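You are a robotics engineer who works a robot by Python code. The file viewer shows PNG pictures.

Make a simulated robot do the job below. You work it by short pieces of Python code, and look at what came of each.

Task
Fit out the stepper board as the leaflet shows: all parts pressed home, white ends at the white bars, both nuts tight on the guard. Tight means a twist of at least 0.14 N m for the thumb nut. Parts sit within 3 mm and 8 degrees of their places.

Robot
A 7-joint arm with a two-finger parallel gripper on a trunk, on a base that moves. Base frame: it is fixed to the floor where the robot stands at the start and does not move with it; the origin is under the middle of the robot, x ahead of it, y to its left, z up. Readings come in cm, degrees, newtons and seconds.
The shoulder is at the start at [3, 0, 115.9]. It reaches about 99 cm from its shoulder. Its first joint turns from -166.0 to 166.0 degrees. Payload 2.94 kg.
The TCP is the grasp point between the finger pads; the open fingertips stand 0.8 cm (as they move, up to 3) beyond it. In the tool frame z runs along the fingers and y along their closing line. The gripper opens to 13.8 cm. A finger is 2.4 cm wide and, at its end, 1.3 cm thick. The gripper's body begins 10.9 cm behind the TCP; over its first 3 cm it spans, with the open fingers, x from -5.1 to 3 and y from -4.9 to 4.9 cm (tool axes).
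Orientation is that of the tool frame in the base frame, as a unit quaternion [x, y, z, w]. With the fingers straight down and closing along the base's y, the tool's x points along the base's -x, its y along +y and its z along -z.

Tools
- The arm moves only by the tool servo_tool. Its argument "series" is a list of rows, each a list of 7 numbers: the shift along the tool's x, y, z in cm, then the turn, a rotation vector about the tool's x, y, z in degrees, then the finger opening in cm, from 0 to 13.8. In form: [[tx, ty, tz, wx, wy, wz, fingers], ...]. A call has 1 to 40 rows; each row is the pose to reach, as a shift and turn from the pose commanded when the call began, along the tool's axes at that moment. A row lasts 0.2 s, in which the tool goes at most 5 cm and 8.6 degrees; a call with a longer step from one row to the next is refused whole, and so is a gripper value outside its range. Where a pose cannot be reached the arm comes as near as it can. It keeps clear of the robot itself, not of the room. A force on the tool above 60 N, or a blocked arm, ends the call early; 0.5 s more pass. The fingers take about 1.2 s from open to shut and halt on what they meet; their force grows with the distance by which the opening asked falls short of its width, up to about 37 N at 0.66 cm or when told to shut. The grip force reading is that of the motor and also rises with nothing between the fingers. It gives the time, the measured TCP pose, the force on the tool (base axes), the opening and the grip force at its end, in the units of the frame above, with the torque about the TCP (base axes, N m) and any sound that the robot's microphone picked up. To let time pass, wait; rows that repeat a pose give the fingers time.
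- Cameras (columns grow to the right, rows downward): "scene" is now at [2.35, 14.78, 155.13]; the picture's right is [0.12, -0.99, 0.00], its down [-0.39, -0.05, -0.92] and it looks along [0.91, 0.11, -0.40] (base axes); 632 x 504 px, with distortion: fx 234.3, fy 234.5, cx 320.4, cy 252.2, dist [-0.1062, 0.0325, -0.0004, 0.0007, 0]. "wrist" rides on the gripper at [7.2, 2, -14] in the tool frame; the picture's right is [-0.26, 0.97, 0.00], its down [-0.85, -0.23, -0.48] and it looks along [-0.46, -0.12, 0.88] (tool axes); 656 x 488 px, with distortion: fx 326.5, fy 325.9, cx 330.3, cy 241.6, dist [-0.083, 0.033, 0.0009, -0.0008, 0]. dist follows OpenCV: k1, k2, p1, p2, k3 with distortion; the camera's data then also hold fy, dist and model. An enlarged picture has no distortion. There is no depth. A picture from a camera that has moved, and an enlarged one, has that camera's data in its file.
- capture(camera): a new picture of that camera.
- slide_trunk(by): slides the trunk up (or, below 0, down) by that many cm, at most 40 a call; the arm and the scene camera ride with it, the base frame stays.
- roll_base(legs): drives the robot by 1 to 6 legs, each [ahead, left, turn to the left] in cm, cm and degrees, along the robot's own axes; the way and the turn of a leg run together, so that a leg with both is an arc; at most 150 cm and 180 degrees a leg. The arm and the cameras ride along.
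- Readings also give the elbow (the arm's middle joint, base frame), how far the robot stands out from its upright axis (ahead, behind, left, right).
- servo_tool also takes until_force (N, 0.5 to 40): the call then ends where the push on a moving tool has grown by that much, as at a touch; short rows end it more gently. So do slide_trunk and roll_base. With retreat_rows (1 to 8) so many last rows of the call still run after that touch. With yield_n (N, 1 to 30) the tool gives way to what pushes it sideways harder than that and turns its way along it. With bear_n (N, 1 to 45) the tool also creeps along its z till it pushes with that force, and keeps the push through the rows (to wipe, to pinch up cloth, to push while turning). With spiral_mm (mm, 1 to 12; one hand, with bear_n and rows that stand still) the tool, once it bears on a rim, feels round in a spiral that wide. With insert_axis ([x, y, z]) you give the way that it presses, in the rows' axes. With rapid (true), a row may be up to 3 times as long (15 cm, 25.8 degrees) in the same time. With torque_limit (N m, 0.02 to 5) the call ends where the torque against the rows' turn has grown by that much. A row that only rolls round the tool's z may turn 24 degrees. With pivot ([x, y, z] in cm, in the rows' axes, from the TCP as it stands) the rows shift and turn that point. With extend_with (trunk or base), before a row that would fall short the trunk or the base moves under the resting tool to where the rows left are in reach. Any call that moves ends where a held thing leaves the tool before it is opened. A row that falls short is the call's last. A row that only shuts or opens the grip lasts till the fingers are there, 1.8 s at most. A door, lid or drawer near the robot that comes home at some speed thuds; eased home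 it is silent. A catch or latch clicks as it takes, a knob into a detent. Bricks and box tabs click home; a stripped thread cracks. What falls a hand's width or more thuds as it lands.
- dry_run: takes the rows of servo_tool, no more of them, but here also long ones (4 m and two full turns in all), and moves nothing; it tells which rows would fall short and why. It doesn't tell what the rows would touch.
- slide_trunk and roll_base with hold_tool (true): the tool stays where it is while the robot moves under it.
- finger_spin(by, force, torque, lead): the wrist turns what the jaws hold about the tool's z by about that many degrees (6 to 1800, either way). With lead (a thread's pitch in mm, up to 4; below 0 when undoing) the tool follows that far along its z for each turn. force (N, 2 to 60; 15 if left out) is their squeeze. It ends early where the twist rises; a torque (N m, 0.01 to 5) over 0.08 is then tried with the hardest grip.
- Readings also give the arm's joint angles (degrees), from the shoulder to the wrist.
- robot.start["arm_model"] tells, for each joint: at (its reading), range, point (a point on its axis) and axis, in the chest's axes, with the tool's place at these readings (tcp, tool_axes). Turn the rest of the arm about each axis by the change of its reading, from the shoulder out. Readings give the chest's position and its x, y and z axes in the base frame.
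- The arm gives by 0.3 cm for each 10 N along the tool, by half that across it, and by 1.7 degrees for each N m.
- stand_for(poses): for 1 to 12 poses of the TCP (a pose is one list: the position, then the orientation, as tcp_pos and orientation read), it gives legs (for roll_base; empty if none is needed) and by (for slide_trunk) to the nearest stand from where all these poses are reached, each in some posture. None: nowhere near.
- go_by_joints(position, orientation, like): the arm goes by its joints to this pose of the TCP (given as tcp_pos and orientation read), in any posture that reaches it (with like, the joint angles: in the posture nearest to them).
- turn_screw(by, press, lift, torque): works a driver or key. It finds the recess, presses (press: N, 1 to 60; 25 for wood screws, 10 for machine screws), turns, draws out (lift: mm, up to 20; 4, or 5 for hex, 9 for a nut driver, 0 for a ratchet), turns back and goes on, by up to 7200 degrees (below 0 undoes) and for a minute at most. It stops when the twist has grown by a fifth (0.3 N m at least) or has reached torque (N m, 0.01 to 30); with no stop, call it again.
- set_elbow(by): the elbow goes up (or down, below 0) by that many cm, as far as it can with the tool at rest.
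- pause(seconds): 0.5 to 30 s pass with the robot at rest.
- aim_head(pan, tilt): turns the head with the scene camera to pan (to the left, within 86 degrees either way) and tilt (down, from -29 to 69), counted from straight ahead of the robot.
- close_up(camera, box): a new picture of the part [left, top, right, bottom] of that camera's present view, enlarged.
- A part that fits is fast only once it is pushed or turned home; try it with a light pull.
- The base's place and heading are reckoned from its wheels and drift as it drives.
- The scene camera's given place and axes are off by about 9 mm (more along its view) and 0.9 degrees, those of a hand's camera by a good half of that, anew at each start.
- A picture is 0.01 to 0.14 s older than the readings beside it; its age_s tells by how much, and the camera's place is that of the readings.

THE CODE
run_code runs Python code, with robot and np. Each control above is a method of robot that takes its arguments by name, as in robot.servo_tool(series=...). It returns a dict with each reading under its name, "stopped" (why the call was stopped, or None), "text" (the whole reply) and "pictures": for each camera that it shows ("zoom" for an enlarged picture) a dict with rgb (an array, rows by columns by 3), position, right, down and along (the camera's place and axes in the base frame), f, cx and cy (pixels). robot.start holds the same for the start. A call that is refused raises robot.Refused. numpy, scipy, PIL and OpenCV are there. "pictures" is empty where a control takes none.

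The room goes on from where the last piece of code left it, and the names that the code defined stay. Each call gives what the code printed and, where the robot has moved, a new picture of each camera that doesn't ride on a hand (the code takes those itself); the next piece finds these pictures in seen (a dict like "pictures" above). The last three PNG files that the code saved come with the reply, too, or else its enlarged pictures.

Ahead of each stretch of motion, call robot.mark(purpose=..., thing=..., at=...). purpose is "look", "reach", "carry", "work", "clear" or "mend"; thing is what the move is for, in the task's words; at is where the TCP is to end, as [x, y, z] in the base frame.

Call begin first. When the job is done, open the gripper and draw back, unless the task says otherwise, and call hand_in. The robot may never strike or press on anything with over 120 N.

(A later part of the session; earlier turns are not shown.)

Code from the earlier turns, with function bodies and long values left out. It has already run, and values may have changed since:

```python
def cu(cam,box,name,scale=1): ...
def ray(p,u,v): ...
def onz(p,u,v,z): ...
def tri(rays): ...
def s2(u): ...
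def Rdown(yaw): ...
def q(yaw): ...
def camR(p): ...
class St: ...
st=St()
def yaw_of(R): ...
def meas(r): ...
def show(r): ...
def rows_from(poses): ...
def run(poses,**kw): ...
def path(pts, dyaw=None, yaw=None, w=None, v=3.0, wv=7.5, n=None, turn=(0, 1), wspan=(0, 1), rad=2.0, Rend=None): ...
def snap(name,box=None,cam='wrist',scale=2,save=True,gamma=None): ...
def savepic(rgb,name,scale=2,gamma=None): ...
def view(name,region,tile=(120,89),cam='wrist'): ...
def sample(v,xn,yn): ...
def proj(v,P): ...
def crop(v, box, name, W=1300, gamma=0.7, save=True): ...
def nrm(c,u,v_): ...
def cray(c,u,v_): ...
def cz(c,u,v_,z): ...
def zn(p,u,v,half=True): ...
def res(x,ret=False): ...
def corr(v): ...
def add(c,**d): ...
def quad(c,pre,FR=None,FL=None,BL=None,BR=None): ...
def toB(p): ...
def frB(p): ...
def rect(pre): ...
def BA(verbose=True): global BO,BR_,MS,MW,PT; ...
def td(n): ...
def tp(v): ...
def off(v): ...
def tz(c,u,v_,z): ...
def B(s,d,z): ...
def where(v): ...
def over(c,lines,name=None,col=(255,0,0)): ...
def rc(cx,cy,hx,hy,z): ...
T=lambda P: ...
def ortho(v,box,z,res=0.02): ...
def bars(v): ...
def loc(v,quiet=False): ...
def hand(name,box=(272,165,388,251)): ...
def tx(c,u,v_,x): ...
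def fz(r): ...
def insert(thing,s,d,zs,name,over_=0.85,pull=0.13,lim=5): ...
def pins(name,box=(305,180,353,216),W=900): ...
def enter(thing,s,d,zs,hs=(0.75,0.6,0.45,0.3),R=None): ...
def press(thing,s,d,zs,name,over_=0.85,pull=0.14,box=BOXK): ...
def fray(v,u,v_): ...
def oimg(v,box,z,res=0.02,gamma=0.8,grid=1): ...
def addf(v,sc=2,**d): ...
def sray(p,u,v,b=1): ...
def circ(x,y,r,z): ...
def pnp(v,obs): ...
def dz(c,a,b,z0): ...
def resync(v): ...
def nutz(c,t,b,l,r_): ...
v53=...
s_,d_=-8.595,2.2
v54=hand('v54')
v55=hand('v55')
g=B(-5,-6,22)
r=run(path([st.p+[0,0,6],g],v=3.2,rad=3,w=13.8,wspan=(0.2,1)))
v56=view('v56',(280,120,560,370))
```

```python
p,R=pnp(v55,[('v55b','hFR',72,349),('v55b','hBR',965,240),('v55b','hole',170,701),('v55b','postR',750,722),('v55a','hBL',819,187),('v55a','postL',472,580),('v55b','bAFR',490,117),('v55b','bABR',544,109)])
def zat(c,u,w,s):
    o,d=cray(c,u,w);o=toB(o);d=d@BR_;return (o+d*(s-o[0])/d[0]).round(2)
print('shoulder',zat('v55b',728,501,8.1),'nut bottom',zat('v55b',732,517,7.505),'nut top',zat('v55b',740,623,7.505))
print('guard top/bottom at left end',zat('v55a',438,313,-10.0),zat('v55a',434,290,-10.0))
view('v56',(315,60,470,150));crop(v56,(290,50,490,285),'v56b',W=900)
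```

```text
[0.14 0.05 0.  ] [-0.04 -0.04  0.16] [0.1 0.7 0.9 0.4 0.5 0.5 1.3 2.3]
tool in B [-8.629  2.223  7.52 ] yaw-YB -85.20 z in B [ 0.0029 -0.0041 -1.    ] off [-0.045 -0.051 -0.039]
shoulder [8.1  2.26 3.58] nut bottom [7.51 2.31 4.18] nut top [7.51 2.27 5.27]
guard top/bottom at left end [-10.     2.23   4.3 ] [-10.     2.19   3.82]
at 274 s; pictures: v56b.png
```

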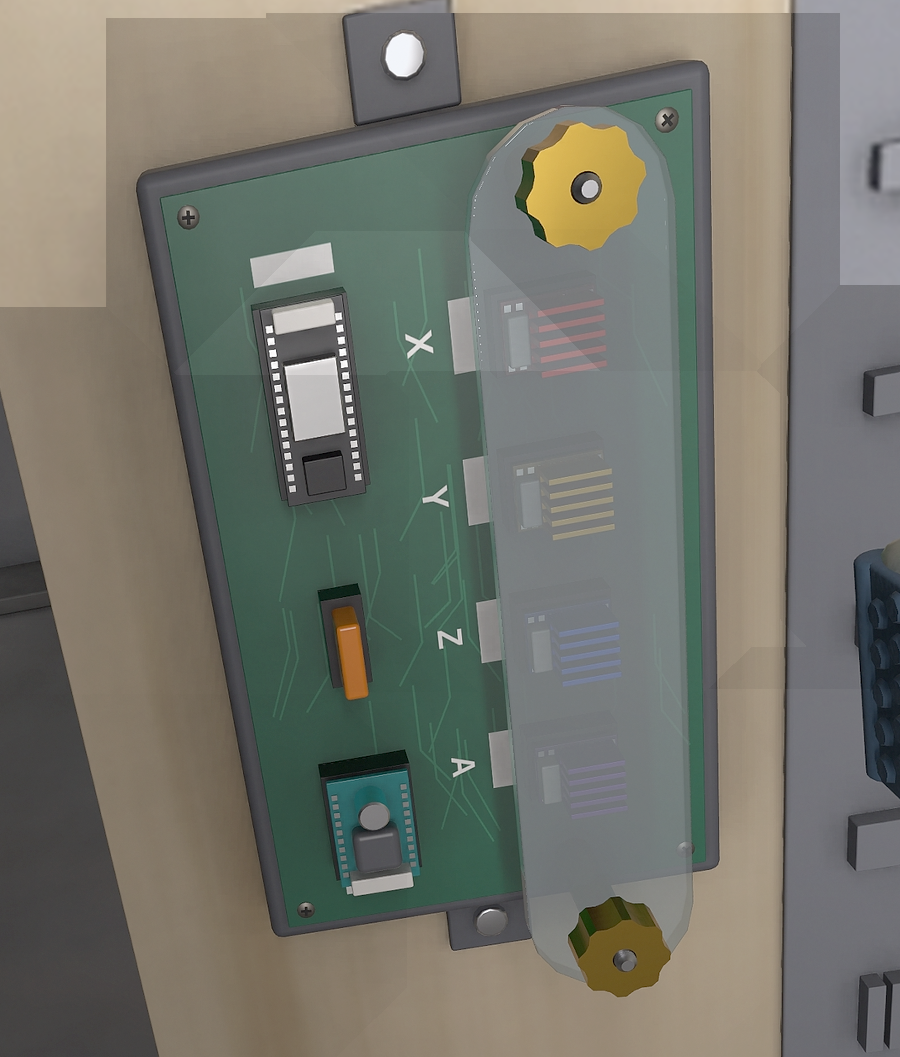

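Request:
hand_in()

```text
Handed in.
```

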